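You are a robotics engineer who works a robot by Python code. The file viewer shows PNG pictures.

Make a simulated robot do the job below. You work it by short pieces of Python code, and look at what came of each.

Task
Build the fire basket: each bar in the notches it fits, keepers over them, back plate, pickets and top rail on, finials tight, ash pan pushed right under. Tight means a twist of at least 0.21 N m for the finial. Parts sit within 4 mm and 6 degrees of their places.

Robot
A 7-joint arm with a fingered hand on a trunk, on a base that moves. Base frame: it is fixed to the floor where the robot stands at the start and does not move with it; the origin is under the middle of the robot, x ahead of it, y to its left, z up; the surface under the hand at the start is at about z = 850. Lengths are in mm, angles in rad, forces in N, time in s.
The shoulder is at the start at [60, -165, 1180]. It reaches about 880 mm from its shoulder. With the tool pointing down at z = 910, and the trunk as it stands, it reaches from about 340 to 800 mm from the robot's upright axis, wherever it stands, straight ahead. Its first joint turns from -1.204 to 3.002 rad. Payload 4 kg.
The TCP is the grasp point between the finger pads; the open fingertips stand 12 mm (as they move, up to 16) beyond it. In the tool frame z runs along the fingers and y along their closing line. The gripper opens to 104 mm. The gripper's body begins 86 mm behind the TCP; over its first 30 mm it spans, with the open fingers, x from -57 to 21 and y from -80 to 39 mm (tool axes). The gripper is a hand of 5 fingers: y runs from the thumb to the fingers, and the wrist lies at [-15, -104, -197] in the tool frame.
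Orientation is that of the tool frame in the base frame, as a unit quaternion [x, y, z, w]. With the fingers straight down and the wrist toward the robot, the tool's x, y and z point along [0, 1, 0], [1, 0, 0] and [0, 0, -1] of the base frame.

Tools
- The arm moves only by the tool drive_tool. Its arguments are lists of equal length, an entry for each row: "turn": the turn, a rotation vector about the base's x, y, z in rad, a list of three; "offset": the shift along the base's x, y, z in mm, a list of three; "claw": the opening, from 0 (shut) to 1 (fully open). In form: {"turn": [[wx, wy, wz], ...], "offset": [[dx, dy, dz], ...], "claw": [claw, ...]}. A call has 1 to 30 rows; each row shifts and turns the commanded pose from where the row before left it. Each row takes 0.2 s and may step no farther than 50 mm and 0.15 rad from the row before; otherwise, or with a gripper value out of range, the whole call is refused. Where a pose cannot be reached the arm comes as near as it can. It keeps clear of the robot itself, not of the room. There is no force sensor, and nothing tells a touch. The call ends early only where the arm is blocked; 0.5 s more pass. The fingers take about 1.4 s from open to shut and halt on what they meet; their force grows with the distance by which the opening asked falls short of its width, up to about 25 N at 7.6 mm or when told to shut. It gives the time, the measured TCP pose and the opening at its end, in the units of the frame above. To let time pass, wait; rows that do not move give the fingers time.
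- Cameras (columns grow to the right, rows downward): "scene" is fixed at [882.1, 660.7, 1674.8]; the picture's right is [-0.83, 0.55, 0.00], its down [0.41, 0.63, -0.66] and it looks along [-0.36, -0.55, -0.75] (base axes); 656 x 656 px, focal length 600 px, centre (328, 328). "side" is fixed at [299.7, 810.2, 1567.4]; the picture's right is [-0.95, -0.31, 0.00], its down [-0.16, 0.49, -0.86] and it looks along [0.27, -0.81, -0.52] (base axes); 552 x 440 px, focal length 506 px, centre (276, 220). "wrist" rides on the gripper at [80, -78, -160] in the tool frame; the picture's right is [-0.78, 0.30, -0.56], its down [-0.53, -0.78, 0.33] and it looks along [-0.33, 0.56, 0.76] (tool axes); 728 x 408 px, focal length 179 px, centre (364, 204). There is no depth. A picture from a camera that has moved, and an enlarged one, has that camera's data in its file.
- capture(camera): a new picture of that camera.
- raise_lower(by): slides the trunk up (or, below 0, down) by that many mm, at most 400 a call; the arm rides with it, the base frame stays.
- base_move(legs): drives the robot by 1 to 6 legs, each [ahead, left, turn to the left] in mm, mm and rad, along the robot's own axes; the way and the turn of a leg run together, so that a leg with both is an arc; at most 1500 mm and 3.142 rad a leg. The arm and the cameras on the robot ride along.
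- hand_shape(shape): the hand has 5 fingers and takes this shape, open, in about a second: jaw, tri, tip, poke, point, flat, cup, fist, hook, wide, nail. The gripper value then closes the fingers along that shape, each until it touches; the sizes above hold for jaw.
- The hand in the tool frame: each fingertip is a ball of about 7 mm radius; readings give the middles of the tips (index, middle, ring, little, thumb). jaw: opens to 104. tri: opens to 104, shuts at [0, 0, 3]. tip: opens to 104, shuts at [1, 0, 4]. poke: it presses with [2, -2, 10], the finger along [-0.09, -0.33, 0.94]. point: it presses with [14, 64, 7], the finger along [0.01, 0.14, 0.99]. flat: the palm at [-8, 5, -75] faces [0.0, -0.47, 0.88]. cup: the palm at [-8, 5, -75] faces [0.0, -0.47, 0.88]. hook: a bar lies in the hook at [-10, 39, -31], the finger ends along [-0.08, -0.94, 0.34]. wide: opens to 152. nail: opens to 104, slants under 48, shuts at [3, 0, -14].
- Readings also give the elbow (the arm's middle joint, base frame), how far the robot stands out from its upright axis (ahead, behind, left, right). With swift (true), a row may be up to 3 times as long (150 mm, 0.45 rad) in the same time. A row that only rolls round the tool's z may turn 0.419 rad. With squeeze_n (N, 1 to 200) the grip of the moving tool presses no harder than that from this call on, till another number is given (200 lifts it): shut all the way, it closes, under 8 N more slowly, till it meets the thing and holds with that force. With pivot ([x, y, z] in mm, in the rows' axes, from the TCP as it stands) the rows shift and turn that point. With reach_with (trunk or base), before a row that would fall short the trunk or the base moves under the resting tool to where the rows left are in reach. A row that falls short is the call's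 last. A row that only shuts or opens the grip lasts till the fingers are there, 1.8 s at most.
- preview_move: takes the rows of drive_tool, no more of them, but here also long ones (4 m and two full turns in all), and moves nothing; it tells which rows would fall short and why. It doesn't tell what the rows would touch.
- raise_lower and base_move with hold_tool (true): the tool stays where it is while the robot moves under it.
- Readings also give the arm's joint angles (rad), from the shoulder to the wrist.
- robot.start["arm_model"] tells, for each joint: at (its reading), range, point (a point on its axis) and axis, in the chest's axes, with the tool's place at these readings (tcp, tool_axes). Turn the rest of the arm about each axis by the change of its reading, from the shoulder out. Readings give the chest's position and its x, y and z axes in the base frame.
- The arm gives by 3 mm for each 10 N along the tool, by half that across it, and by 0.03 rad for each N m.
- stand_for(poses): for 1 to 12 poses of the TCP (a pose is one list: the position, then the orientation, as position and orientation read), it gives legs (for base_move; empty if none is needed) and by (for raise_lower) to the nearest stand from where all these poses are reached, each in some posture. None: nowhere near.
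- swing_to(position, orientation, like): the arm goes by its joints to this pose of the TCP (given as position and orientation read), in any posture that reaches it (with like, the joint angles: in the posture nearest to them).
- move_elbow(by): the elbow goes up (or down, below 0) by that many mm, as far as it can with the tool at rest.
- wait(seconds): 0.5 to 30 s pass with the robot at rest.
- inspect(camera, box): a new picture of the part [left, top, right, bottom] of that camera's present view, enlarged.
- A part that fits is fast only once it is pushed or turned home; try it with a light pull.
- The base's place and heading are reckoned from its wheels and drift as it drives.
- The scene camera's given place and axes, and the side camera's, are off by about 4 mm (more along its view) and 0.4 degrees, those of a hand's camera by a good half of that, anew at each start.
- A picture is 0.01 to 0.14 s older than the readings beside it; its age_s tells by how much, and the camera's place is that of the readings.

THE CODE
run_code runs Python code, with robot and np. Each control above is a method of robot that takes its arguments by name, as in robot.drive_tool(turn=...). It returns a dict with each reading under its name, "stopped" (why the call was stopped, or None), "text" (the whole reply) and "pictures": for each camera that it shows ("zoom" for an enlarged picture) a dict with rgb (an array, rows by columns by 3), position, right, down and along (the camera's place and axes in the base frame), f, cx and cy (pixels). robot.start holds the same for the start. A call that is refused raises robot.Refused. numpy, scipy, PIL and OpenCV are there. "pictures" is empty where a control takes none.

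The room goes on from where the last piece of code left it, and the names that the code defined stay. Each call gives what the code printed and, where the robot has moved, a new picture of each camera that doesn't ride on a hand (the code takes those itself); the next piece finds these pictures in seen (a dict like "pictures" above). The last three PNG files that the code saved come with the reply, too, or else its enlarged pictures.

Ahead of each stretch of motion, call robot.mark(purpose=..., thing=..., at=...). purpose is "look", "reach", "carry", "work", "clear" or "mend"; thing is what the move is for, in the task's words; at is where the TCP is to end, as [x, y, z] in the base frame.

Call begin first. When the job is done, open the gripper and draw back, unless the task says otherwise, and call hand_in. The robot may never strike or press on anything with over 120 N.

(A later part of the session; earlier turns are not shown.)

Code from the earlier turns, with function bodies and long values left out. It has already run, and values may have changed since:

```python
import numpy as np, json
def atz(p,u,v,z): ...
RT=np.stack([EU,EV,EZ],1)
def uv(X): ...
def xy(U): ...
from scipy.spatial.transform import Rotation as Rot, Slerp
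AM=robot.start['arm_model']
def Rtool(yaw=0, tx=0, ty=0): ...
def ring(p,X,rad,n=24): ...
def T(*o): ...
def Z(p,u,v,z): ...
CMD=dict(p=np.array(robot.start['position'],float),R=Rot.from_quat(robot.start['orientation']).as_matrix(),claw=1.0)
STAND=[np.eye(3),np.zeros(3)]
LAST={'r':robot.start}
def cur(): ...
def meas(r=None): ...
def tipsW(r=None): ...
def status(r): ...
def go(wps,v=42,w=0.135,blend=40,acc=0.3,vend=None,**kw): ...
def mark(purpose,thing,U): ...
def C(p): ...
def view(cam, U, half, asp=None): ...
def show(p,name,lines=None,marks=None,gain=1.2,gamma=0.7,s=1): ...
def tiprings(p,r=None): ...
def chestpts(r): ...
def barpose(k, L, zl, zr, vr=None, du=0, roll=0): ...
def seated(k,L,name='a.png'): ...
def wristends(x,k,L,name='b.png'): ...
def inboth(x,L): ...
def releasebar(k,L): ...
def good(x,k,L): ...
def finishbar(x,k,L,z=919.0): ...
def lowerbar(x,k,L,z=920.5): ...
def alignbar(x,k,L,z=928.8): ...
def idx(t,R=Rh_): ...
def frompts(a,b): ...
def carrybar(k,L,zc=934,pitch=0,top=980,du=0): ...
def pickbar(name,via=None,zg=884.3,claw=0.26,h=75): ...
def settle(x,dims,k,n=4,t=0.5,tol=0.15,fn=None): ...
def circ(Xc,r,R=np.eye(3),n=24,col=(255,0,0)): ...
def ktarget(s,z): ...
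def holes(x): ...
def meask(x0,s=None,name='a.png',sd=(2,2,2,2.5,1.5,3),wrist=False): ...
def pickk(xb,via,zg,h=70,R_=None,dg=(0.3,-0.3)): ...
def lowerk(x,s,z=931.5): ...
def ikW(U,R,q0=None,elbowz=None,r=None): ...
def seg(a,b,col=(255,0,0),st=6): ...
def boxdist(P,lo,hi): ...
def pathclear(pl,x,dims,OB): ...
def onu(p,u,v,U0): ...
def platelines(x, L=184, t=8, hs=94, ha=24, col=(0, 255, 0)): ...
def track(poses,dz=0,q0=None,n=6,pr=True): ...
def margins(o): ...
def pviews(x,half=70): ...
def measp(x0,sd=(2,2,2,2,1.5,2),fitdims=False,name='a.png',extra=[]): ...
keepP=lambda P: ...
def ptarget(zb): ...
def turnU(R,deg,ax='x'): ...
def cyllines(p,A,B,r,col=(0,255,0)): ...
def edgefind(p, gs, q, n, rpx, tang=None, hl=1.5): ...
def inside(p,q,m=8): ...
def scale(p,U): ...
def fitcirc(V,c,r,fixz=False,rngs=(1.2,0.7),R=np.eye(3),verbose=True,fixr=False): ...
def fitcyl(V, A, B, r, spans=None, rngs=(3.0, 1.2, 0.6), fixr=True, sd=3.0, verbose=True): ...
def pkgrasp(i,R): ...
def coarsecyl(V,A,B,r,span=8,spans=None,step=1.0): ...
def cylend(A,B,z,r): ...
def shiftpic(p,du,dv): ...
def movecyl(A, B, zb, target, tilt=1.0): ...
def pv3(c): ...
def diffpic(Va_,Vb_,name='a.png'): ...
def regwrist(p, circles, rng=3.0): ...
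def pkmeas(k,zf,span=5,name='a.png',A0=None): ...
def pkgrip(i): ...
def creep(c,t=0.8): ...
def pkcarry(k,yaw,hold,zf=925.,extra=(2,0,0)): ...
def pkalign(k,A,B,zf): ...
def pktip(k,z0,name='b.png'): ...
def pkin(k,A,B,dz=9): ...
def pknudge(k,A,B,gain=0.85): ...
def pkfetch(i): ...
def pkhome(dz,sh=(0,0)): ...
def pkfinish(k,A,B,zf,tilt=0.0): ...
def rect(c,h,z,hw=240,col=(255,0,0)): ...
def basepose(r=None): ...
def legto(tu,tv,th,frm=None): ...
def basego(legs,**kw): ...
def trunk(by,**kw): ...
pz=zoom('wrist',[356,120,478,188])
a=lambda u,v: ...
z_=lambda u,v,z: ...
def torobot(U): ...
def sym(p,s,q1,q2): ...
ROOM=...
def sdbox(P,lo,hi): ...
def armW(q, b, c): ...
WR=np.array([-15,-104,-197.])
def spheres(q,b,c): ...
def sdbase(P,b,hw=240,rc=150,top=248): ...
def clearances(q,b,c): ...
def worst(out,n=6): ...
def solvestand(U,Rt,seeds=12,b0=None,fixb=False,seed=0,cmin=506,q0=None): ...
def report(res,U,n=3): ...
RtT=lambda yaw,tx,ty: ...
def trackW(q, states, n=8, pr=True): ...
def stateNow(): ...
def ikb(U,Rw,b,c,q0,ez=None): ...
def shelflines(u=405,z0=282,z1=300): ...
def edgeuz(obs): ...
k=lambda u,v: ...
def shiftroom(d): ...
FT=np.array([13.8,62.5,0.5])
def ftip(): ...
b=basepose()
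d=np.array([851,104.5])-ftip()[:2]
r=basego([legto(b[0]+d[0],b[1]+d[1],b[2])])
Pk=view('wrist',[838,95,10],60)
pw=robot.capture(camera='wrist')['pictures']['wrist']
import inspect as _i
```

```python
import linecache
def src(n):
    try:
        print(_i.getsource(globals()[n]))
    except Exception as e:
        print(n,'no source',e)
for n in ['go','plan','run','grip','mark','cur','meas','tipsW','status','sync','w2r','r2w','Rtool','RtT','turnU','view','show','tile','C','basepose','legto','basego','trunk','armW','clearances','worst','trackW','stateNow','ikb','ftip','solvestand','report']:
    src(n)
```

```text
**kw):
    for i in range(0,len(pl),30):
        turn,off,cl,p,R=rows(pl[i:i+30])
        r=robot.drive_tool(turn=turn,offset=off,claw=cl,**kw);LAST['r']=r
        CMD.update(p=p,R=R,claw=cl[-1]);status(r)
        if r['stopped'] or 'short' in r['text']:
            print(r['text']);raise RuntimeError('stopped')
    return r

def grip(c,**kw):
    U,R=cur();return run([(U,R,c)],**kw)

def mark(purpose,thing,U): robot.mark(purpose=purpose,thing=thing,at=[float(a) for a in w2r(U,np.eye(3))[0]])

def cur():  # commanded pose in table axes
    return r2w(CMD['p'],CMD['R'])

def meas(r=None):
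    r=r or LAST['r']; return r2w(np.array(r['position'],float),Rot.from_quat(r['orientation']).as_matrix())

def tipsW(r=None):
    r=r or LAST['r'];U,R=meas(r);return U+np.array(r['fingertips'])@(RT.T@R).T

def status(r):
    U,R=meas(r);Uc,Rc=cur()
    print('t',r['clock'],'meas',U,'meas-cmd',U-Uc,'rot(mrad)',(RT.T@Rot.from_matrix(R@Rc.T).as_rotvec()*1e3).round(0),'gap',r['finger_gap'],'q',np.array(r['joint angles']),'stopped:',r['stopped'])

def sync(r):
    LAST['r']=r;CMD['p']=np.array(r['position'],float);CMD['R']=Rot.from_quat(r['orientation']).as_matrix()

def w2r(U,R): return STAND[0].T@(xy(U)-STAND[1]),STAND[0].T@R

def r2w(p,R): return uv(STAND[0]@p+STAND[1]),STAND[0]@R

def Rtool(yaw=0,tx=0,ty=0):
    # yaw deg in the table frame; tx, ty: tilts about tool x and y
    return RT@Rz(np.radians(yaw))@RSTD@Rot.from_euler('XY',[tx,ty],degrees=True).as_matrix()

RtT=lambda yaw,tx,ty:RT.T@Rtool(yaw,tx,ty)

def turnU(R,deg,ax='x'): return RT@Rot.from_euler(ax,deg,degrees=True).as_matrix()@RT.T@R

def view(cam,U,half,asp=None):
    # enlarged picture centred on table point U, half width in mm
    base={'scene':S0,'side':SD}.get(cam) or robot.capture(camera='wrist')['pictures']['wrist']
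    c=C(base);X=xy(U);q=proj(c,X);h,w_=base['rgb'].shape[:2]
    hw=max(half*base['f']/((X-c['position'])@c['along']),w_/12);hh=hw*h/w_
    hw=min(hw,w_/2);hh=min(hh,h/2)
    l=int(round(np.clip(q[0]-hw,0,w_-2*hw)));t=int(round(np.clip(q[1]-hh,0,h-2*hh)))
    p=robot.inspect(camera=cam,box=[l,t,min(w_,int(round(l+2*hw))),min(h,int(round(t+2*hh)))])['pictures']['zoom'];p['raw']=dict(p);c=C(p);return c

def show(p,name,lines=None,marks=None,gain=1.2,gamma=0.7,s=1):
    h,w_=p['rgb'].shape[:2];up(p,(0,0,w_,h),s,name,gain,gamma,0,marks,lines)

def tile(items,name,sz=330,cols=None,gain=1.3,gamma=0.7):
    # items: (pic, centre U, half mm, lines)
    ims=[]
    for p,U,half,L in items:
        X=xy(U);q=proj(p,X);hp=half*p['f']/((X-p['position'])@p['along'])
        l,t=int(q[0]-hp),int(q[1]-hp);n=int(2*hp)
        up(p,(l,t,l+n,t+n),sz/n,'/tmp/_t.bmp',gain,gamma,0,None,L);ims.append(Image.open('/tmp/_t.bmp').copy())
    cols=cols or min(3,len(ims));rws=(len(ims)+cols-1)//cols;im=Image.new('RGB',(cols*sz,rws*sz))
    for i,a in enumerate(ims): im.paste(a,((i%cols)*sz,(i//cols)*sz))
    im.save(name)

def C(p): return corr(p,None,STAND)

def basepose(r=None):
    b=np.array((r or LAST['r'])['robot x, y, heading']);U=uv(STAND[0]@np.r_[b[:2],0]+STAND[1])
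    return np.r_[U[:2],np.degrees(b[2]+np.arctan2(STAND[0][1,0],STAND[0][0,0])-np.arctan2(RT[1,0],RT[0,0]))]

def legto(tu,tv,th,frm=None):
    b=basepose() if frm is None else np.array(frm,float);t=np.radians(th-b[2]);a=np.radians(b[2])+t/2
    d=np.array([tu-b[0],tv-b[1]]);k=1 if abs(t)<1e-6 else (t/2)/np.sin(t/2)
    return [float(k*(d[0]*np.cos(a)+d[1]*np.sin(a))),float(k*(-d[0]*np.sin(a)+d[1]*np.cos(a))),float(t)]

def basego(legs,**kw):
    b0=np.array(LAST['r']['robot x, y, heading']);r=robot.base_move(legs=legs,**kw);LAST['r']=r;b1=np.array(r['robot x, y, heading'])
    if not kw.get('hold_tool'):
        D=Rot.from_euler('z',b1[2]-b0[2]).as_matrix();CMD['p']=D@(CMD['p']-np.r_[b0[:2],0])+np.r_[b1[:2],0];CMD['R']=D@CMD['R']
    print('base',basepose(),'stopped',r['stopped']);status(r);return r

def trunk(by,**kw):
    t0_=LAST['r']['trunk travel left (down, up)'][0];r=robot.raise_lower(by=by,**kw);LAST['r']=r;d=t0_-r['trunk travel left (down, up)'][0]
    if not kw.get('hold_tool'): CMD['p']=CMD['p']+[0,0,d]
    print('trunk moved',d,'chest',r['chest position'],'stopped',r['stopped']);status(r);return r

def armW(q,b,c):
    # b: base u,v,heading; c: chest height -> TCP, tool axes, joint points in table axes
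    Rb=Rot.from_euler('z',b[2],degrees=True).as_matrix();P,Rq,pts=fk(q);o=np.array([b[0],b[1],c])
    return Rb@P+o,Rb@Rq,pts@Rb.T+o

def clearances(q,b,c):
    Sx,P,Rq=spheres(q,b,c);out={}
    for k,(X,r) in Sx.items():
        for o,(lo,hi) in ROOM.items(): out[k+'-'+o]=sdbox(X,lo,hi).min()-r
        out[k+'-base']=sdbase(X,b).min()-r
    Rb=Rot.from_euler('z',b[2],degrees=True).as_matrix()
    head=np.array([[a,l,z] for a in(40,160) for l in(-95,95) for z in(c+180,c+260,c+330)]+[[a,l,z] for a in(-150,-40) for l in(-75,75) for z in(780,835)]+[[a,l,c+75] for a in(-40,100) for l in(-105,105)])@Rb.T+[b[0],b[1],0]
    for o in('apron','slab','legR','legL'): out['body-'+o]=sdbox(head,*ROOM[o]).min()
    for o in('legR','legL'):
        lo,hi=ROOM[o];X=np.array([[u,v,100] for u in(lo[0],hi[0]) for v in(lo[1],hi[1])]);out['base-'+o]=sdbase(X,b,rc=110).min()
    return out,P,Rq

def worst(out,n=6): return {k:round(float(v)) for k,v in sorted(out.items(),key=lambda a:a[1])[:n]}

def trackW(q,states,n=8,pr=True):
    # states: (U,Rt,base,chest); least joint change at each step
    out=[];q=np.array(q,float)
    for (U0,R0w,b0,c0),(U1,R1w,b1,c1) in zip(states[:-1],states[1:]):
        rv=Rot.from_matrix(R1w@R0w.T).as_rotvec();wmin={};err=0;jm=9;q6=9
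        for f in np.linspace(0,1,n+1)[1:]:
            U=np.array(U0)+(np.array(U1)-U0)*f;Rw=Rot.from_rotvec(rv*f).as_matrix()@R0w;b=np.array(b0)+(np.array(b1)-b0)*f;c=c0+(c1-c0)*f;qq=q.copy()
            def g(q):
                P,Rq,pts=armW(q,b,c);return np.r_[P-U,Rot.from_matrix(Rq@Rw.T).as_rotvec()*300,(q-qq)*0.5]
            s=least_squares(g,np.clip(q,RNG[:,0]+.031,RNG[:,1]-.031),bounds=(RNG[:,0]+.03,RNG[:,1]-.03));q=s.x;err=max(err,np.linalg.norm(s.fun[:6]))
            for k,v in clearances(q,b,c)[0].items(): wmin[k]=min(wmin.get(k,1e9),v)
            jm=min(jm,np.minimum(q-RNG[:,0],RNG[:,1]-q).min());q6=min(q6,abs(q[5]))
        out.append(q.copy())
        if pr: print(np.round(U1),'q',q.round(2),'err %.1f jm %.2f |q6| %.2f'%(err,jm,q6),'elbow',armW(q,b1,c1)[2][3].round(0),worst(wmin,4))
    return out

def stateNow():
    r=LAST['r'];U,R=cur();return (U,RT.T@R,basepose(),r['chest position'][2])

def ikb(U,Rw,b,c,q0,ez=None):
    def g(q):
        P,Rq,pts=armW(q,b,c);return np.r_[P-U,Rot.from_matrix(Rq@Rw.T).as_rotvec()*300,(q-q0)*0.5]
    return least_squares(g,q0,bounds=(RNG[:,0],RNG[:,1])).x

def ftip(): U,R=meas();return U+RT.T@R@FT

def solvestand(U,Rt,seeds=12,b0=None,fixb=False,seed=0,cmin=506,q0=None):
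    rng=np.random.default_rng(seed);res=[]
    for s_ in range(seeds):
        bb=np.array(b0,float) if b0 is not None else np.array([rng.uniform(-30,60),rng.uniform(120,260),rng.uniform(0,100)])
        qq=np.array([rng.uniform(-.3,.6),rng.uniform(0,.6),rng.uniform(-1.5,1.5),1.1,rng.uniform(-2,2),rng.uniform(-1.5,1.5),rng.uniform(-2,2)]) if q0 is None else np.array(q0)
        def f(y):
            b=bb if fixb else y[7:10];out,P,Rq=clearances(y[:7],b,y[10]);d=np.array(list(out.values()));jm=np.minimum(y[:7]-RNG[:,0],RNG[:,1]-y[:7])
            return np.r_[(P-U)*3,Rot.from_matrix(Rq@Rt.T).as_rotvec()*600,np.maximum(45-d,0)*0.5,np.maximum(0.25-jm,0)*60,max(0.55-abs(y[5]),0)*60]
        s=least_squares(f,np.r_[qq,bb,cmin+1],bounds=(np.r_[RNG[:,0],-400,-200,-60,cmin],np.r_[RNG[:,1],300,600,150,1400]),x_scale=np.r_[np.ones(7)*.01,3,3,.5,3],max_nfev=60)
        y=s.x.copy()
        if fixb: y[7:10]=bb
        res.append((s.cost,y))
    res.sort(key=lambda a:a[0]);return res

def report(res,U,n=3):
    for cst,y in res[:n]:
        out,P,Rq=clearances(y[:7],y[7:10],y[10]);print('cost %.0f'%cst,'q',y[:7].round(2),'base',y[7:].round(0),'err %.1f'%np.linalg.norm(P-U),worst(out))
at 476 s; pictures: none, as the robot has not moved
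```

```python
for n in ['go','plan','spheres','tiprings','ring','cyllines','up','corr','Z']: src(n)
status(LAST['r']); print(ftip(), FT, basepose())
pw=C(robot.capture(camera='wrist')['pictures']['wrist'])
show(pw,'a.png',s=1.5,gain=1.5)
z=view('wrist',np.array([842,100,8.]),50)
show(z,'b.png',gain=1.5,s=1.2)
```

```text
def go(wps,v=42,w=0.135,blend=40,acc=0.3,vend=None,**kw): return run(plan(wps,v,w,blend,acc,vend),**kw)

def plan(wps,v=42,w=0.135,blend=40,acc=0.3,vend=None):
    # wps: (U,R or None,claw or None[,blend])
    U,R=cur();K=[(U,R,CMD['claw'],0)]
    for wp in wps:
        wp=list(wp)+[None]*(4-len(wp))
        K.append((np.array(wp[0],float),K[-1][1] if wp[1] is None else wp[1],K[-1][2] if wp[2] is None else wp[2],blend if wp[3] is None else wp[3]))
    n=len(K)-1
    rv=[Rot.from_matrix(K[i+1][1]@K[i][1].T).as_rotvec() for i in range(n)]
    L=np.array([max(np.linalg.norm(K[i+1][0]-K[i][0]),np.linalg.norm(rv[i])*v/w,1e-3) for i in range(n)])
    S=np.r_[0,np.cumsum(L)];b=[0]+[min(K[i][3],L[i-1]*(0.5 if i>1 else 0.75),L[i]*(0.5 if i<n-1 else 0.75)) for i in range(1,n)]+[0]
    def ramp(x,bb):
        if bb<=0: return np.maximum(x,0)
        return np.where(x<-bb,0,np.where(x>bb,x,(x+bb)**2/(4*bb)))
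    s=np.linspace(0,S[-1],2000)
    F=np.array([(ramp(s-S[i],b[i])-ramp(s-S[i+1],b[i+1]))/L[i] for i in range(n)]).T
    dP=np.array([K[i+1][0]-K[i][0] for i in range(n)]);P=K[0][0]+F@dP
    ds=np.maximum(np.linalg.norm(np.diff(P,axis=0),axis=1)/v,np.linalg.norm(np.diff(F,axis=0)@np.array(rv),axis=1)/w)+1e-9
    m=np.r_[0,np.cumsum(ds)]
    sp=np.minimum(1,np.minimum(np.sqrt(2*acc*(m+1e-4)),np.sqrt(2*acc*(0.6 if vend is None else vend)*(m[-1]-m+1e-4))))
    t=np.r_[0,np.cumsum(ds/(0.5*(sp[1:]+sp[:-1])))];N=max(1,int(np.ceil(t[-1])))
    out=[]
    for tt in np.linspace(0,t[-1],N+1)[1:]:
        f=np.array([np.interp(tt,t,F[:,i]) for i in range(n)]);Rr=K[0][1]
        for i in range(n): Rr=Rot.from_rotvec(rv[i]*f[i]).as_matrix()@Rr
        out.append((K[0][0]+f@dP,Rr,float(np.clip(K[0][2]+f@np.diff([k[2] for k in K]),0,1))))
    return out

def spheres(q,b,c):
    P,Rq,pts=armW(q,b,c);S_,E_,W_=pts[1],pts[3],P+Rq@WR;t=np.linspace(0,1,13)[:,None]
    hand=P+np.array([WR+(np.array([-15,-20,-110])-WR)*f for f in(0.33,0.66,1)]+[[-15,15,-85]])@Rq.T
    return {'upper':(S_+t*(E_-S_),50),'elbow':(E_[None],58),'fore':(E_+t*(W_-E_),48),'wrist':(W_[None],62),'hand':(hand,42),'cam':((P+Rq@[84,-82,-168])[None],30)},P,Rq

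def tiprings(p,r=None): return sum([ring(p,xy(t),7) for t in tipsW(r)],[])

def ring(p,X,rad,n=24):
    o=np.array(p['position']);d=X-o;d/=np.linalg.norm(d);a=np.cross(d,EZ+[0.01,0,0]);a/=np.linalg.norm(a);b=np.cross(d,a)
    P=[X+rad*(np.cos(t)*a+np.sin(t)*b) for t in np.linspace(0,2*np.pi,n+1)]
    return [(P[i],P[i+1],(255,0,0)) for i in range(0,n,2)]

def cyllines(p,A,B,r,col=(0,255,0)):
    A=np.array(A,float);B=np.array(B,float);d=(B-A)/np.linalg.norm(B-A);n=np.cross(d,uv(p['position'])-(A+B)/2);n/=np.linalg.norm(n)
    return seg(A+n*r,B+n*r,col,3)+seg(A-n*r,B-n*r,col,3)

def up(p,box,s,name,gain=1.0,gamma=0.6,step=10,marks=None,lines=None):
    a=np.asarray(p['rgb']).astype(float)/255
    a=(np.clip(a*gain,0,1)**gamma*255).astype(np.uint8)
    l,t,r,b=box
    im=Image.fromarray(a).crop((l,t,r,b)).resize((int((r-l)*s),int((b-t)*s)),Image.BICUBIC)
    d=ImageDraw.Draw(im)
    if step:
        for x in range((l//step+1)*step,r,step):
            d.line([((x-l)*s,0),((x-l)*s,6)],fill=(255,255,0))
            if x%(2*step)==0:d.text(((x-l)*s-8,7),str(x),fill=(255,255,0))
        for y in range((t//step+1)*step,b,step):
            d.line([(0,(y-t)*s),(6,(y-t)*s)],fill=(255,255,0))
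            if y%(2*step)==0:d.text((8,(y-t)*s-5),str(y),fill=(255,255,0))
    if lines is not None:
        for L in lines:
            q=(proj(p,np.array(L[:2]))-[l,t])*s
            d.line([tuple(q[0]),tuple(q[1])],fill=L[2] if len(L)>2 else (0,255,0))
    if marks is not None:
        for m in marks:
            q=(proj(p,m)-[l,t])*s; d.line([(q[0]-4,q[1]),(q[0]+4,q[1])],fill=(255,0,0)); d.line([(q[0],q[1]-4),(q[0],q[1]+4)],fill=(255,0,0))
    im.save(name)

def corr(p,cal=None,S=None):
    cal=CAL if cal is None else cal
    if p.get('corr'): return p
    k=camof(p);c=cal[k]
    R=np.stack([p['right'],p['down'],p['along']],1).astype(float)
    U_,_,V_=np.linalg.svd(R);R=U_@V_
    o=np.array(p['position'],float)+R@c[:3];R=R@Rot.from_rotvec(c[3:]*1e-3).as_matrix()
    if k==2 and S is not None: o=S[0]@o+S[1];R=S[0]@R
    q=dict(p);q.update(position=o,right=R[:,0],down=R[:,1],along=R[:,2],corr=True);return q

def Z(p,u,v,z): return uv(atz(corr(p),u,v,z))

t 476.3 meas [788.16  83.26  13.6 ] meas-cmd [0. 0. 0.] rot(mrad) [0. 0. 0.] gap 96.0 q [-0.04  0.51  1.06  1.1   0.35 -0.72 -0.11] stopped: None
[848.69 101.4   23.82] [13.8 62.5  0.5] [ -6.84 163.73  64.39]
at 476 s; pictures: a.png, b.png
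```

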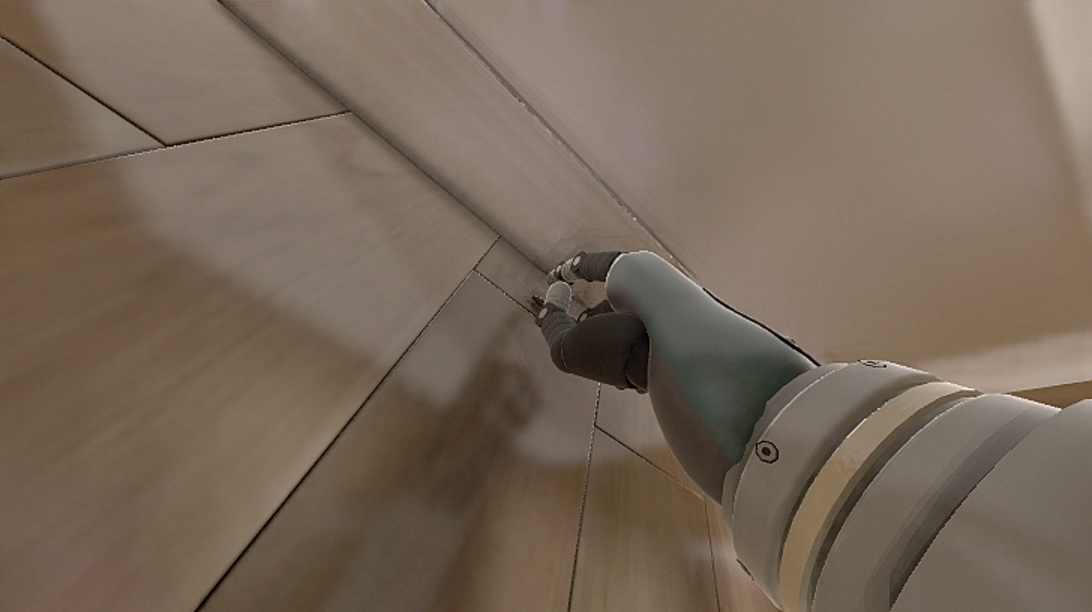

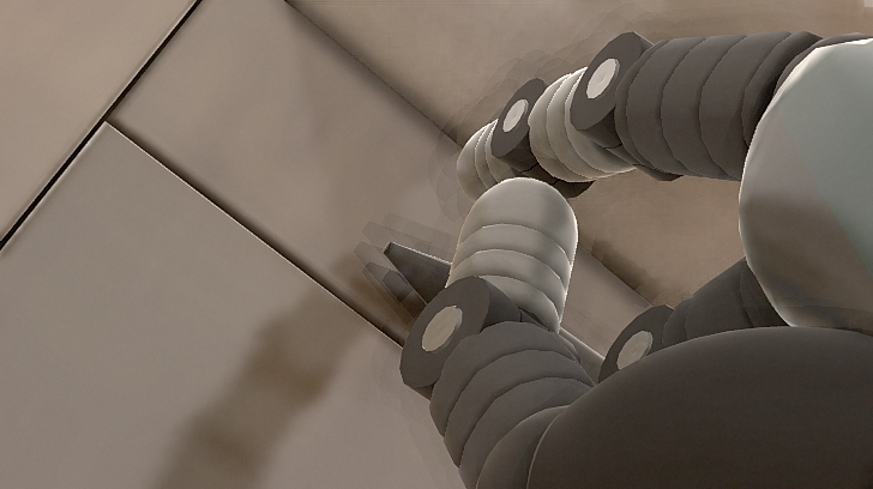

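```python
s0=stateNow();U0,Rw0,b0,c0=s0
q0=np.array(LAST['r']['joint angles'])
print(U0,Rw0.round(3),b0,c0)
d1=np.array([851,103.7,8])-ftip()
U1=U0+d1
dirn=np.array([-0.994,-0.108,0])
out=trackW(q0,[s0,(U1,Rw0,b0,c0),(U1+dirn*30,Rw0,b0,c0),(U1+dirn*60,Rw0,b0,c0),(U1+dirn*90,Rw0,b0,c0)])
print(tipsW()+d1)
A=np.array([835.5,107.7,6]);B=A+118*np.array([0.108,-0.994,0])
L=cyllines(z,A,B,6)+tiprings(z)+ring(z,xy(ftip()),7)
show(z,'b.png',lines=L,gain=1.5,s=1.2)
print(LAST['r']['fingertips'])
```

```text
[788.16  83.26  13.6 ] [[-0.07  0.98  0.17]
 [ 1.    0.07  0.01]
 [-0.01  0.17 -0.98]] [ -6.84 163.73  64.39] 509.5
[790.  86.  -2.] q [-0.01  0.53  1.04  1.    0.36 -0.65 -0.13] err 0.0 jm 0.93 |q6| 0.65 elbow [339.  70. 226.] {'fore-shelf': 14, 'wrist-shelf': 27, 'upper-base': 29, 'elbow-shelf': 30}
[761.  82.  -2.] q [-0.08  0.44  1.07  1.15  0.35 -0.7  -0.1 ] err 0.0 jm 0.84 |q6| 0.66 elbow [307.  63. 210.] {'upper-base': 9, 'fore-shelf': 18, 'elbow-base': 28, 'elbow-shelf': 35}
[731.  79.  -2.] q [-0.13  0.36  1.09  1.29  0.34 -0.73 -0.09] err 0.0 jm 0.76 |q6| 0.70 elbow [276.  57. 199.] {'upper-base': -12, 'elbow-base': 3, 'fore-base': 13, 'fore-shelf': 32}
[701.  76.  -2.] q [-0.18  0.28  1.11  1.41  0.34 -0.76 -0.08] err 0.0 jm 0.68 |q6| 0.74 elbow [245.  52. 192.] {'upper-base': -33, 'elbow-base': -22, 'fore-base': -12, 'fore-shelf': 41}
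[[850.47 102.76   8.51]
 [773.38  76.53  53.  ]
 [771.57  59.68  57.94]
 [771.33  47.96  61.78]
 [815.15 105.2   29.55]]
[[12.9, 62.0, -0.1], [-8.1, -7.9, -57.4], [-24.8, -10.0, -62.7], [-36.5, -10.4, -66.6], [17.7, 31.1, -26.9]]
at 476 s; pictures: b.png
```

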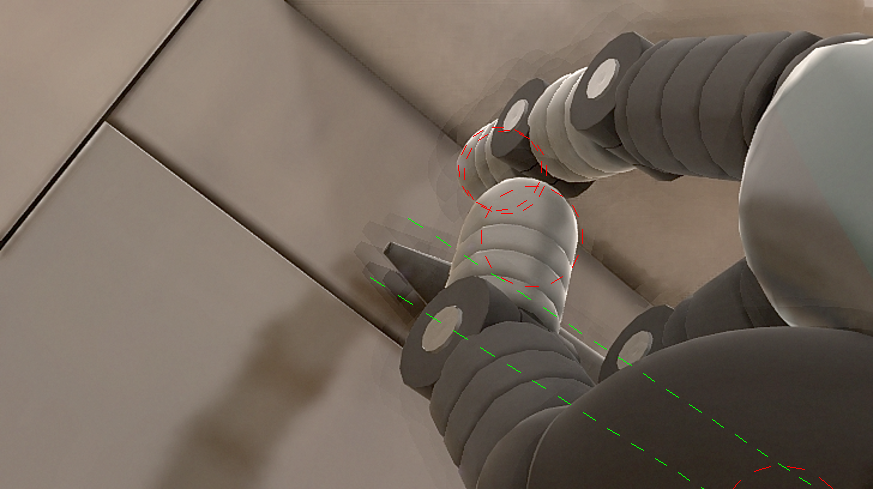

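```python
U0,R0_=cur()
d1=np.array([850.5,103.7,8.8])-ftip()
mark('mend','picket',U0+d1+dirn*28)
r=go([(U0+d1,None,None)],v=8)
r=robot.wait(seconds=0.5);LAST['r']=r;status(r);print(ftip(),tipsW()[0],r['elbow'] if 'elbow' in r else '')
z=view('wrist',np.array([835,100,8.]),50)
L=cyllines(z,A,B,6)+ring(z,xy(ftip()),7)
show(z,'b.png',lines=L,gain=1.5,s=1.2)
print(worst(clearances(np.array(r['joint angles']),basepose(),r['chest position'][2])[0]))
```

```text
t 477.9 meas [791.19  85.86  -1.4 ] meas-cmd [1.22 0.3  0.02] rot(mrad) [0. 0. 0.] gap 96.0 q [-0.03  0.52  1.05  1.04  0.36 -0.67 -0.12] stopped: None
t 478.4 meas [791.22  85.77  -1.2 ] meas-cmd [1.25 0.2  0.22] rot(mrad) [0. 0. 0.] gap 96.0 q [-0.03  0.52  1.05  1.04  0.36 -0.67 -0.12] stopped: None
[851.75 103.9    9.02] [851.22 102.96   9.53] [341.0, -42.4, 219.7]
{'fore-shelf': 17, 'upper-base': 28, 'elbow-shelf': 34, 'wrist-shelf': 37, 'upper-shelf': 42, 'hand-skirt': 46}
at 478 s; pictures: scene, side, b.png
```

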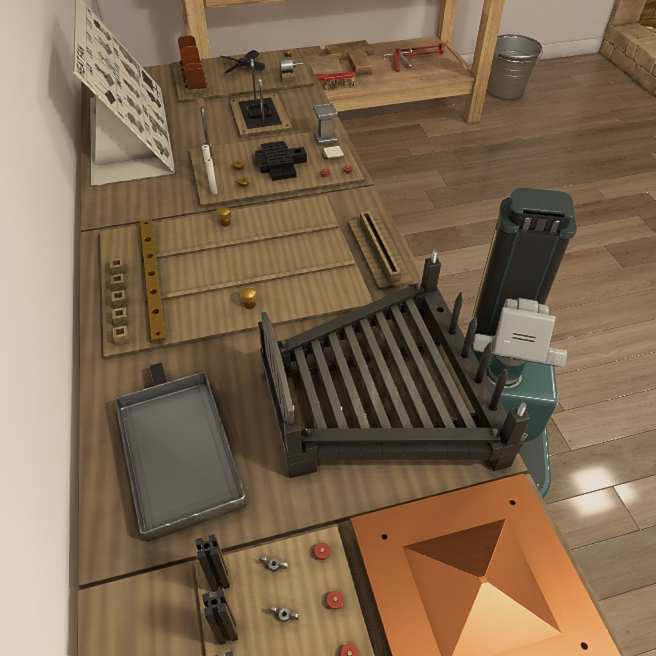

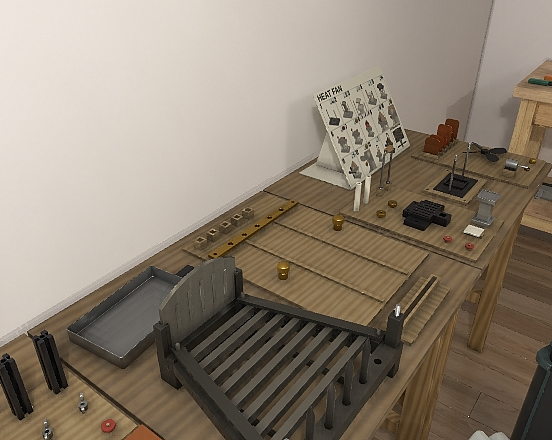

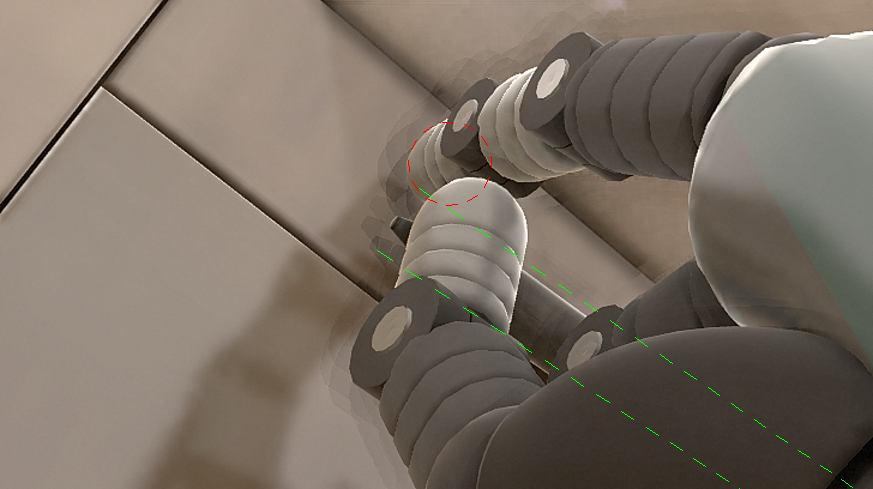

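```python
U0,R0_=cur()
r=go([(U0+dirn*32+[0,0,-0.8],None,None)],v=5,acc=0.5,vend=1.0)
r=robot.wait(seconds=0.5);LAST['r']=r;status(r);print(ftip(),tipsW()[0],r['elbow'])
z=view('wrist',np.array([805,90,8.]),70)
L=cyllines(z,A,B,6)+ring(z,xy(ftip()),7)
show(z,'b.png',lines=L,gain=1.5,s=1.2)
print(worst(clearances(np.array(r['joint angles']),basepose(),r['chest position'][2])[0]))
```

```text
t 480.3 meas [759.29  83.49  -3.2 ] meas-cmd [ 1.12  1.38 -0.98] rot(mrad) [ 2. -1.  0.] gap 0.0 q [-0.1   0.43  1.07  1.19  0.35 -0.71 -0.09] stopped: None
t 480.8 meas [759.41  83.43  -3.2 ] meas-cmd [ 1.25  1.32 -0.98] rot(mrad) [ 1. -1.  3.] gap 0.0 q [-0.1   0.43  1.07  1.19  0.35 -0.71 -0.09] stopped: None
[819.88 101.72   7.11] [819.53 102.     7.25] [307.7, -39.1, 209.5]
{'upper-base': 5, 'elbow-base': 24, 'fore-shelf': 32, 'fore-base': 34, 'wrist-shelf': 39, 'hand-floor': 45}
at 481 s; pictures: scene, side, b.png
```

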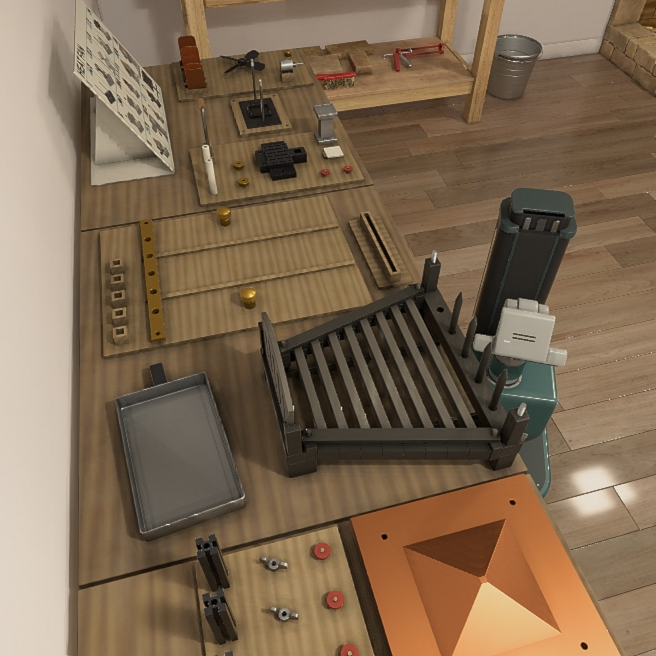

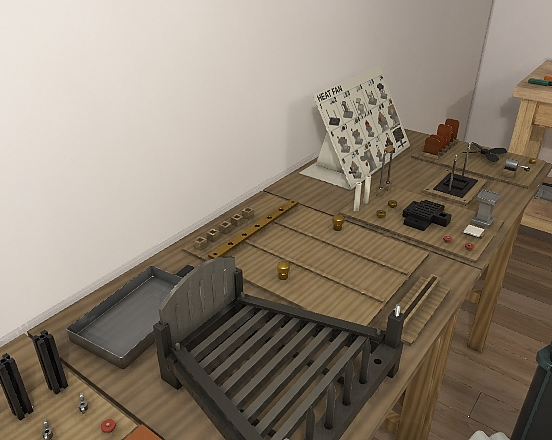

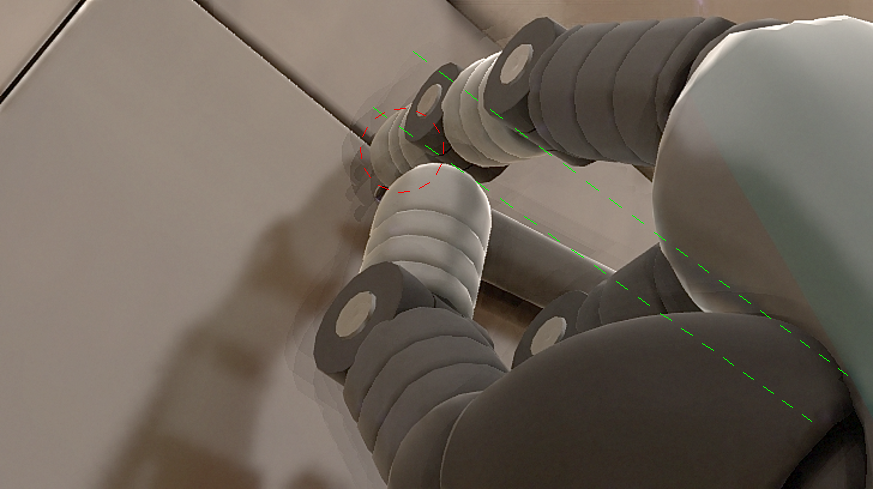

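```python
def Zc(p,x,y,zz,s=1.2): return uv(atz(p,x/s,y/s,zz))
pt=Zc(z,378,194,6)
e1=[Zc(z,492,208,6),Zc(z,608,273,6)];e2=[Zc(z,484,279,6),Zc(z,545,306,6)]
print(pt,e1,e2)
print(LAST['r']['text'])
z2=view('wrist',np.array([815,85,6.]),30)
show(z2,'b.png',gain=1.8,s=1.2)
```

```text
[808.29 102.47   6.  ] [array([824.92,  81.26,   6.  ]), array([832.17,  53.49,   6.  ])] [array([808.21,  78.95,   6.  ]), array([812.8,  65.7,   6. ])]
clock: 480.8
position: [746.5, -162.5, -3.2]
orientation: [0.787, 0.611, 0.052, 0.07]
finger_gap: 0.0
shape: point
fingertips: [[14.1, 62.2, 0.3], [-8.1, -7.9, -57.4], [-24.8, -10.0, -62.7], [-36.5, -10.4, -66.6], [17.7, 31.1, -26.9]]
joint angles: [-0.096, 0.428, 1.073, 1.192, 0.349, -0.709, -0.094]
elbow: [307.7, -39.1, 209.5]
trunk travel left (down, up): [-4.0, 906.0]
robot x, y, heading: [47.0, 158.8, 0.807]
stands out: [310.0, 240.0, 240.0, 781.0]
chest position: [50.3, 155.7, 509.2]
chest axes: [[0.6974, 0.7167, -0.0004], [-0.7167, 0.6974, 0.0039], [0.0031, -0.0024, 1.0]]
at 481 s; pictures: b.png
```

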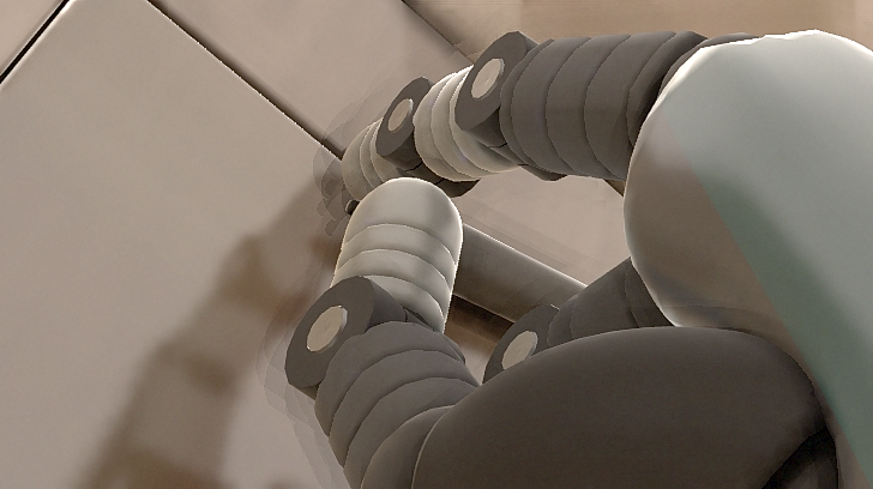

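```python
s0=stateNow();U0,Rw0,b0,c0=s0
q0=np.array(LAST['r']['joint angles'])
PT=np.array([809.,103,6]);DD=np.array([0.28,-0.96,0]);DD/=np.linalg.norm(DD)
for tx,ty in [(0,0),(-5,0),(-5,10),(-5,-10),(-5,20),(-5,-20)]:
    Rg=RtT(16,tx,ty);G=PT+DD*52+[0,0,2]-Rg@np.array([3,0,-14])
    print('tx,ty',tx,ty,'wrist',(G+Rg@WR).round(0))
    Ra=RtT(10,-10,ty);Ua=np.array([775,70,24.])
    trackW(q0,[s0,(Ua,Ra,b0,c0),(G+[0,0,14],Rg,b0,c0),(G,Rg,b0,c0)])
```

```text
tx,ty 0 0 wrist [729.   7. 191.]
Traceback (most recent call last):
  File "code189", line 10, in trackW
    s=least_squares(g,np.clip(q,RNG[:,0]+.031,RNG[:,1]-.031),bounds=(RNG[:,0]+.03,RNG[:,1]-.03));q=s.x;err=max(err,np.linalg.norm(s.fun[:6]))
  File "code189", line 9, in g
    P,Rq,pts=armW(q,b,c);return np.r_[P-U,Rot.from_matrix(Rq@Rw.T).as_rotvec()*300,(q-qq)*0.5]
             ~~~~^^^^^^^
  File "code188", line 8, in armW
    Rb=Rot.from_euler('z',b[2],degrees=True).as_matrix();P,Rq,pts=fk(q);o=np.array([b[0],b[1],c])
                                                                  ~~^^^
  File "code14", line 12, in fk
    pts.append(R@PT[i]+t)
               ~^~~~~~
ValueError: matmul: Input operand 1 does not have enough dimensions (has 0, gufunc core with signature (n?,k),(k,m?)->(n?,m?) requires 1)
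at 481 s; pictures: none, as the robot has not moved
```

```python
PT=np.array(AM['point'])
PKP=np.array([809.,103,6])
for tx,ty in [(0,0),(-5,0),(-5,10),(-5,-10),(-5,20),(-5,-20)]:
    Rg=RtT(16,tx,ty);G=PKP+DD*52+[0,0,2]-Rg@np.array([3,0,-14])
    print('tx,ty',tx,ty,'wrist',(G+Rg@WR).round(0))
    Ra=RtT(10,-10,ty);Ua=np.array([775,70,24.])
    trackW(q0,[s0,(Ua,Ra,b0,c0),(G+[0,0,14],Rg,b0,c0),(G,Rg,b0,c0)])
```

```text
tx,ty 0 0 wrist [729.   7. 191.]
[775.  70.  24.] q [-0.16  0.54  1.07  1.13  0.57 -0.73 -0.25] err 0.0 jm 0.85 |q6| 0.71 elbow [323.  36. 228.] {'fore-shelf': 8, 'upper-base': 11, 'wrist-shelf': 15, 'elbow-base': 30}
[824.  50.   8.] q [ 0.1   0.89  0.95  0.43  0.78 -0.73 -0.65] err 0.0 jm 0.39 |q6| 0.73 elbow [430.  60. 312.] {'elbow-shelf': -60, 'fore-shelf': -56, 'upper-shelf': -52, 'hand-skirt': -7}
[824.  50.  -6.] q [ 0.2   0.94  0.95  0.24  0.81 -0.65 -0.78] err 0.0 jm 0.21 |q6| 0.65 elbow [446.  71. 329.] {'fore-shelf': -58, 'elbow-shelf': -43, 'upper-shelf': -35, 'hand-skirt': -7}
tx,ty -5 0 wrist [714.   3. 181.]
[775.  70.  24.] q [-0.16  0.54  1.07  1.13  0.57 -0.73 -0.25] err 0.0 jm 0.85 |q6| 0.71 elbow [323.  36. 228.] {'fore-shelf': 8, 'upper-base': 11, 'wrist-shelf': 15, 'elbow-base': 30}
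[826.  51.   8.] q [ 0.03  0.83  0.99  0.55  0.84 -0.68 -0.67] err 0.0 jm 0.51 |q6| 0.68 elbow [412.  52. 292.] {'elbow-shelf': -60, 'fore-shelf': -55, 'upper-shelf': -52, 'hand-skirt': -1}
[826.  51.  -6.] q [ 0.08  0.85  0.99  0.43  0.88 -0.63 -0.77] err 0.0 jm 0.40 |q6| 0.63 elbow [421.  60. 299.] {'elbow-shelf': -62, 'fore-shelf': -58, 'upper-shelf': -54, 'hand-skirt': -1}
tx,ty -5 10 wrist [723. -27. 175.]
[775.  70.  24.] q [-0.17  0.58  1.13  1.02  0.86 -0.76 -0.42] err 0.0 jm 0.86 |q6| 0.71 elbow [333.  28. 237.] {'fore-shelf': 3, 'upper-base': 12, 'wrist-shelf': 21, 'elbow-shelf': 29}
[825.  53.   8.] q [ 0.18  1.    1.08  0.12  1.07 -0.71 -1.03] err 2.6 jm 0.09 |q6| 0.71 elbow [452.  58. 345.] {'fore-shelf': -57, 'elbow-shelf': -54, 'upper-shelf': -46, 'hand-skirt': -2}
[825.  53.  -6.] q [ 0.18  0.98  1.08  0.12  1.09 -0.69 -1.06] err 8.7 jm 0.09 |q6| 0.69 elbow [449.  60. 339.] {'fore-shelf': -58, 'elbow-shelf': -17, 'upper-shelf': -9, 'hand-skirt': -2}
tx,ty -5 -10 wrist [705.  34. 182.]
[775.  70.  24.] q [-0.11  0.49  1.03  1.19  0.26 -0.74 -0.13] err 0.0 jm 0.84 |q6| 0.71 elbow [317.  53. 218.] {'upper-base': 9, 'wrist-shelf': 15, 'fore-shelf': 17, 'elbow-base': 28}
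[826.  48.   9.] q [-0.01  0.76  0.94  0.72  0.55 -0.64 -0.44] err 0.0 jm 0.68 |q6| 0.64 elbow [394.  53. 273.] {'elbow-shelf': -41, 'fore-shelf': -38, 'upper-shelf': -33, 'hand-skirt': 3}
[826.  48.  -5.] q [ 0.03  0.77  0.93  0.64  0.58 -0.59 -0.49] err 0.0 jm 0.60 |q6| 0.59 elbow [399.  59. 276.] {'elbow-shelf': -47, 'fore-shelf': -39, 'upper-shelf': -39, 'hand-skirt': 3}
tx,ty -5 20 wrist [732. -56. 164.]
[775.  70.  24.] q [-0.14  0.63  1.21  0.87  1.09 -0.84 -0.61] err 0.0 jm 0.83 |q6| 0.71 elbow [349.  30. 247.] {'fore-shelf': -6, 'elbow-shelf': 10, 'upper-base': 14, 'upper-shelf': 18}
[824.  55.   8.] q [ 0.12  1.    1.14  0.12  1.19 -0.82 -1.04] err 20.6 jm 0.09 |q6| 0.82 elbow [448.  48. 343.] {'fore-shelf': -58, 'elbow-shelf': -53, 'upper-shelf': -45, 'hand-skirt': 9}
[824.  55.  -6.] q [ 0.12  0.98  1.14  0.12  1.2  -0.8  -1.06] err 26.5 jm 0.09 |q6| 0.80 elbow [445.  50. 338.] {'fore-shelf': -58, 'elbow-shelf': -18, 'upper-shelf': -10, 'hand-skirt': 9}
tx,ty -5 -20 wrist [696.  64. 176.]
[775.  70.  24.] q [-0.05  0.44  1.01  1.22 -0.04 -0.74 -0.04] err 0.0 jm 0.84 |q6| 0.71 elbow [312.  77. 210.] {'upper-base': 7, 'wrist-shelf': 22, 'fore-shelf': 25, 'elbow-base': 27}
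[827.  46.  10.] q [ 0.02  0.7   0.92  0.8   0.23 -0.62 -0.27] err 0.0 jm 0.77 |q6| 0.62 elbow [383.  65. 259.] {'elbow-shelf': -25, 'fore-shelf': -24, 'upper-shelf': -17, 'hand-skirt': 6}
[827.  46.  -4.] q [ 0.04  0.7   0.9   0.73  0.23 -0.57 -0.28] err 0.0 jm 0.70 |q6| 0.57 elbow [387.  69. 261.] {'elbow-shelf': -30, 'fore-shelf': -25, 'upper-shelf': -22, 'hand-skirt': 6}
at 481 s; pictures: none, as the robot has not moved
```

```python
import time
t0=time.time()
for s_,tx,ty in [(25,-5,-20),(25,-5,-30),(35,-5,-30),(52,-5,-30),(52,-5,-15)]:
    Rg=RtT(14,tx,ty);G=PKP+DD*s_+[0,0,2]-Rg@np.array([3,0,-14])
    print('s',s_,'tx,ty',tx,ty,'wrist',(G+Rg@WR).round(0))
    q_=trackW(q0,[s0,(G,Rg,b0,c0)],n=3)[-1]
    report(solvestand(G,Rg,seeds=1,b0=b0,fixb=True,q0=q_),G,1)
    report(solvestand(G,Rg,seeds=1,b0=b0,fixb=False,q0=q_),G,1)
    print(time.time()-t0)
```

```text
s 25 tx,ty -5 -20 wrist [689.  94. 176.]
[819.  72.  -4.] q [ 0.06  0.65  0.89  0.82  0.08 -0.63 -0.14] err 0.0 jm 0.79 |q6| 0.63 elbow [377.  82. 249.] {'elbow-shelf': -15, 'fore-shelf': -13, 'upper-shelf': -7, 'hand-skirt': 13}
cost 788 q [ 0.17  0.55  1.12  0.88 -0.02 -0.64 -0.37] base [ -6. 166.  65. 506.] err 4.8 {'elbow-shelf': 5, 'fore-shelf': 5, 'upper-shelf': 13, 'hand-skirt': 20, 'hand-wall': 35, 'upper-base': 37}
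cost 506 q [-0.01  0.47  1.33  1.06 -0.05 -0.72 -0.26] base [ 26. 104.  78. 506.] err 2.3 {'upper-base': 15, 'hand-skirt': 16, 'elbow-shelf': 20, 'upper-shelf': 20, 'fore-shelf': 22, 'hand-wall': 31}
1.4435598850250244
s 25 tx,ty -5 -30 wrist [683. 124. 166.]
[819.  70.  -3.] q [ 0.11  0.6   0.87  0.83 -0.25 -0.62  0.  ] err 0.0 jm 0.80 |q6| 0.62 elbow [372. 101. 241.] {'elbow-shelf': -6, 'fore-shelf': -4, 'upper-shelf': 2, 'hand-skirt': 16}
cost 584 q [ 0.2   0.52  1.07  0.89 -0.33 -0.6  -0.2 ] base [ -6. 166.  65. 506.] err 3.9 {'fore-shelf': 11, 'elbow-shelf': 11, 'upper-shelf': 19, 'hand-skirt': 21, 'upper-base': 30, 'hand-wall': 36}
cost 424 q [-0.01  0.48  1.33  1.02 -0.27 -0.66 -0.19] base [ 19. 132.  79. 506.] err 2.1 {'upper-base': 16, 'hand-skirt': 19, 'elbow-shelf': 22, 'fore-shelf': 23, 'upper-shelf': 24, 'hand-wall': 34}
2.866384744644165
s 35 tx,ty -5 -30 wrist [686. 114. 166.]
[822.  60.  -3.] q [ 0.11  0.62  0.88  0.81 -0.23 -0.6  -0.01] err 0.0 jm 0.77 |q6| 0.60 elbow [375.  96. 244.] {'elbow-shelf': -10, 'fore-shelf': -8, 'upper-shelf': -2, 'hand-skirt': 13}
cost 696 q [ 0.2   0.53  1.09  0.87 -0.31 -0.58 -0.23] base [ -6. 166.  65. 506.] err 4.5 {'elbow-shelf': 8, 'fore-shelf': 8, 'upper-shelf': 16, 'hand-skirt': 19, 'upper-base': 33, 'hand-wall': 34}
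cost 479 q [-0.02  0.47  1.35  1.02 -0.27 -0.66 -0.19] base [ 23. 118.  80. 506.] err 2.3 {'upper-base': 16, 'hand-skirt': 16, 'elbow-shelf': 21, 'upper-shelf': 22, 'fore-shelf': 23, 'hand-wall': 31}
4.274761199951172
s 52 tx,ty -5 -30 wrist [691.  98. 166.]
[827.  44.  -3.] q [ 0.09  0.65  0.88  0.76 -0.19 -0.57 -0.03] err 0.0 jm 0.73 |q6| 0.57 elbow [381.  89. 251.] {'elbow-shelf': -19, 'fore-shelf': -15, 'upper-shelf': -11, 'hand-skirt': 9}
cost 1003 q [ 0.13  0.58  1.03  0.83 -0.24 -0.57 -0.17] base [ -6. 166.  65. 507.] err 5.9 {'elbow-shelf': 0, 'fore-shelf': 2, 'upper-shelf': 8, 'hand-skirt': 16, 'hand-wall': 31, 'hand-floor': 38}
cost 581 q [-0.01  0.47  1.35  1.03 -0.27 -0.66 -0.2 ] base [ 29. 103.  79. 506.] err 2.5 {'hand-skirt': 12, 'upper-base': 14, 'upper-shelf': 19, 'elbow-shelf': 19, 'fore-shelf': 23, 'hand-wall': 27}
6.188878536224365
s 52 tx,ty -5 -15 wrist [700.  53. 180.]
[826.  47.  -5.] q [ 0.03  0.73  0.91  0.7   0.34 -0.58 -0.3 ] err 0.0 jm 0.67 |q6| 0.58 elbow [392.  65. 267.] {'elbow-shelf': -37, 'fore-shelf': -30, 'upper-shelf': -29, 'hand-skirt': 4}
cost 1536 q [ 0.14  0.61  1.19  0.81  0.18 -0.63 -0.51] base [ -6. 166.  65. 506.] err 7.3 {'elbow-shelf': -10, 'fore-shelf': -7, 'upper-shelf': -2, 'hand-skirt': 14, 'hand-wall': 29, 'wrist-shelf': 38}
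cost 737 q [-0.02  0.46  1.22  1.1   0.11 -0.75 -0.3 ] base [ 41. 104.  72. 506.] err 2.8 {'hand-skirt': 8, 'upper-shelf': 13, 'upper-base': 13, 'elbow-shelf': 16, 'fore-shelf': 21, 'hand-wall': 23}
7.0219621658325195
at 481 s; pictures: none, as the robot has not moved
```

```python
piv=PKP+DD*140
def fpos(th,inw):
    t=np.radians(th);d=np.array([np.sin(t),-np.cos(t),0]);n=np.array([np.cos(t),np.sin(t),0])
    return piv-d*(140-inw)+n*9.5+[0,0,1.8]
print(ftip(),fpos(16.3,1))
sts=[s0]
for th,inw,yaw,tx in [(23,5,9,-8),(30,6,14,-6),(38,7,20,-4)]:
    Rw=RtT(yaw,tx,0);sts.append((fpos(th,inw)-Rw@FT,Rw,b0,c0));print(fpos(th,inw))
out=trackW(q0,sts,n=3)
for th,ty,s_ in [(38,-30,54),(38,-35,54),(33,-35,54)]:
    t=np.radians(th);d=np.array([np.sin(t),-np.cos(t),0])
    Rg=RtT(th,0,ty);G=piv-d*(140-s_)+[0,0,2]-Rg@np.array([3,0,-14])
    print(th,ty,'wrist',(G+Rg@WR).round(0))
    trackW(out[-1],[sts[-1],(sts[-1][0]+[10,0,15],RtT(25,-4,-10),b0,c0),(G+[-10,0,28],Rg,b0,c0),(G,Rg,b0,c0)],n=3)
```

```text
[819.88 101.72   7.11] [818.31 104.68   7.8 ]
[804.2   96.58   7.8 ]
[789.43  89.4    7.8 ]
[773.8   79.25   7.8 ]
[745.  73.  -0.] q [-0.18  0.46  1.07  1.19  0.51 -0.74 -0.2 ] err 0.0 jm 0.85 |q6| 0.72 elbow [300.  39. 215.] {'upper-base': 9, 'fore-shelf': 26, 'elbow-base': 28, 'wrist-shelf': 35}
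[732.  61.   2.] q [-0.25  0.48  1.07  1.2   0.66 -0.79 -0.31] err 0.0 jm 0.87 |q6| 0.76 elbow [297.  18. 223.] {'upper-base': 16, 'fore-shelf': 19, 'wrist-shelf': 28, 'elbow-base': 35}
[720.  45.   4.] q [-0.32  0.51  1.08  1.19  0.81 -0.84 -0.46] err 0.0 jm 0.83 |q6| 0.80 elbow [296.  -3. 232.] {'fore-shelf': 10, 'wrist-shelf': 22, 'upper-base': 24, 'elbow-base': 42}
38 -30 wrist [667.  32. 175.]
[730.  45.  19.] q [-0.34  0.51  1.03  1.26  0.67 -0.82 -0.45] err 0.0 jm 0.82 |q6| 0.82 elbow [296.  -6. 234.] {'fore-shelf': 4, 'wrist-shelf': 7, 'upper-base': 31, 'elbow-base': 47}
[791.  29.  25.] q [-0.29  0.67  0.87  1.07  0.56 -0.64 -0.65] err 0.0 jm 0.83 |q6| 0.64 elbow [342.  -3. 259.] {'fore-shelf': -17, 'wrist-shelf': 7, 'elbow-shelf': 12, 'upper-shelf': 20}
[801.  29.  -3.] q [-0.22  0.7   0.82  0.9   0.61 -0.54 -0.72] err 0.0 jm 0.87 |q6| 0.54 elbow [358.  13. 261.] {'fore-shelf': -18, 'elbow-shelf': -4, 'upper-shelf': 4, 'wrist-shelf': 21}
38 -35 wrist [658.  43. 168.]
[730.  45.  19.] q [-0.34  0.51  1.03  1.26  0.67 -0.82 -0.45] err 0.0 jm 0.82 |q6| 0.82 elbow [296.  -6. 234.] {'fore-shelf': 4, 'wrist-shelf': 7, 'upper-base': 31, 'elbow-base': 47}
[792.  28.  26.] q [-0.28  0.63  0.87  1.11  0.42 -0.61 -0.59] err 0.0 jm 0.83 |q6| 0.61 elbow [334.   2. 251.] {'fore-shelf': -8, 'wrist-shelf': 8, 'elbow-shelf': 22, 'upper-shelf': 30}
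[802.  28.  -2.] q [-0.22  0.66  0.81  0.94  0.44 -0.5  -0.63] err 0.0 jm 0.89 |q6| 0.50 elbow [349.  16. 253.] {'fore-shelf': -9, 'elbow-shelf': 7, 'upper-shelf': 15, 'wrist-shelf': 28}
33 -35 wrist [665.  60. 168.]
[730.  45.  19.] q [-0.34  0.51  1.03  1.26  0.67 -0.82 -0.45] err 0.0 jm 0.82 |q6| 0.82 elbow [296.  -6. 234.] {'fore-shelf': 4, 'wrist-shelf': 7, 'upper-base': 31, 'elbow-base': 47}
[797.  32.  26.] q [-0.21  0.62  0.87  1.09  0.26 -0.65 -0.46] err 0.0 jm 0.85 |q6| 0.65 elbow [340.  19. 246.] {'fore-shelf': -5, 'wrist-shelf': 8, 'elbow-shelf': 18, 'upper-shelf': 26}
[807.  32.  -2.] q [-0.14  0.65  0.82  0.92  0.27 -0.54 -0.49] err 0.0 jm 0.88 |q6| 0.54 elbow [355.  34. 249.] {'fore-shelf': -7, 'elbow-shelf': 3, 'upper-shelf': 11, 'wrist-shelf': 28}
at 481 s; pictures: none, as the robot has not moved
```

```python
wps=[]
for th,inw,yaw,tx in [(23,5,9,-8),(30,6,14,-6),(38,7,19,-5)]:
    Rw=RtT(yaw,tx,0);wps.append((fpos(th,inw)-Rw@FT+[-1.2,-1.3,1.2],Rtool(yaw,tx,0),None,6))
mark('mend','picket',wps[-1][0])
r=go(wps,v=6,w=0.04,acc=0.5,vend=1.0)
r=robot.wait(seconds=0.5);LAST['r']=r;status(r);print(ftip(),tipsW()[0],r['elbow'])
z=view('wrist',np.array([775,60,8.]),50)
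t=np.radians(38);d=np.array([np.sin(t),-np.cos(t),0]);A=piv-d*140;B=A+d*118
L=cyllines(z,A,B,6)+ring(z,xy(ftip()),7)
show(z,'b.png',lines=L,gain=1.5,s=1.2)
print(worst(clearances(np.array(r['joint angles']),basepose(),r['chest position'][2])[0]))
```

```text
t 483.5 meas [718.51  45.02   5.7 ] meas-cmd [0.32 0.4  1.65] rot(mrad) [ 6. -6. -2.] gap 0.0 q [-0.33  0.48  1.08  1.24  0.81 -0.81 -0.43] stopped: None
t 484.0 meas [718.41  44.99   5.6 ] meas-cmd [0.23 0.37 1.55] rot(mrad) [ 6. -6. -2.] gap 0.0 q [-0.33  0.48  1.08  1.24  0.8  -0.81 -0.43] stopped: None
[772.87  78.18  11.08] [773.17  78.7   11.52] [268.5, -99.0, 225.6]
{'fore-shelf': 14, 'wrist-shelf': 21, 'upper-base': 24, 'elbow-base': 39, 'fore-base': 49, 'hand-floor': 52}
at 484 s; pictures: scene, side, b.png
```

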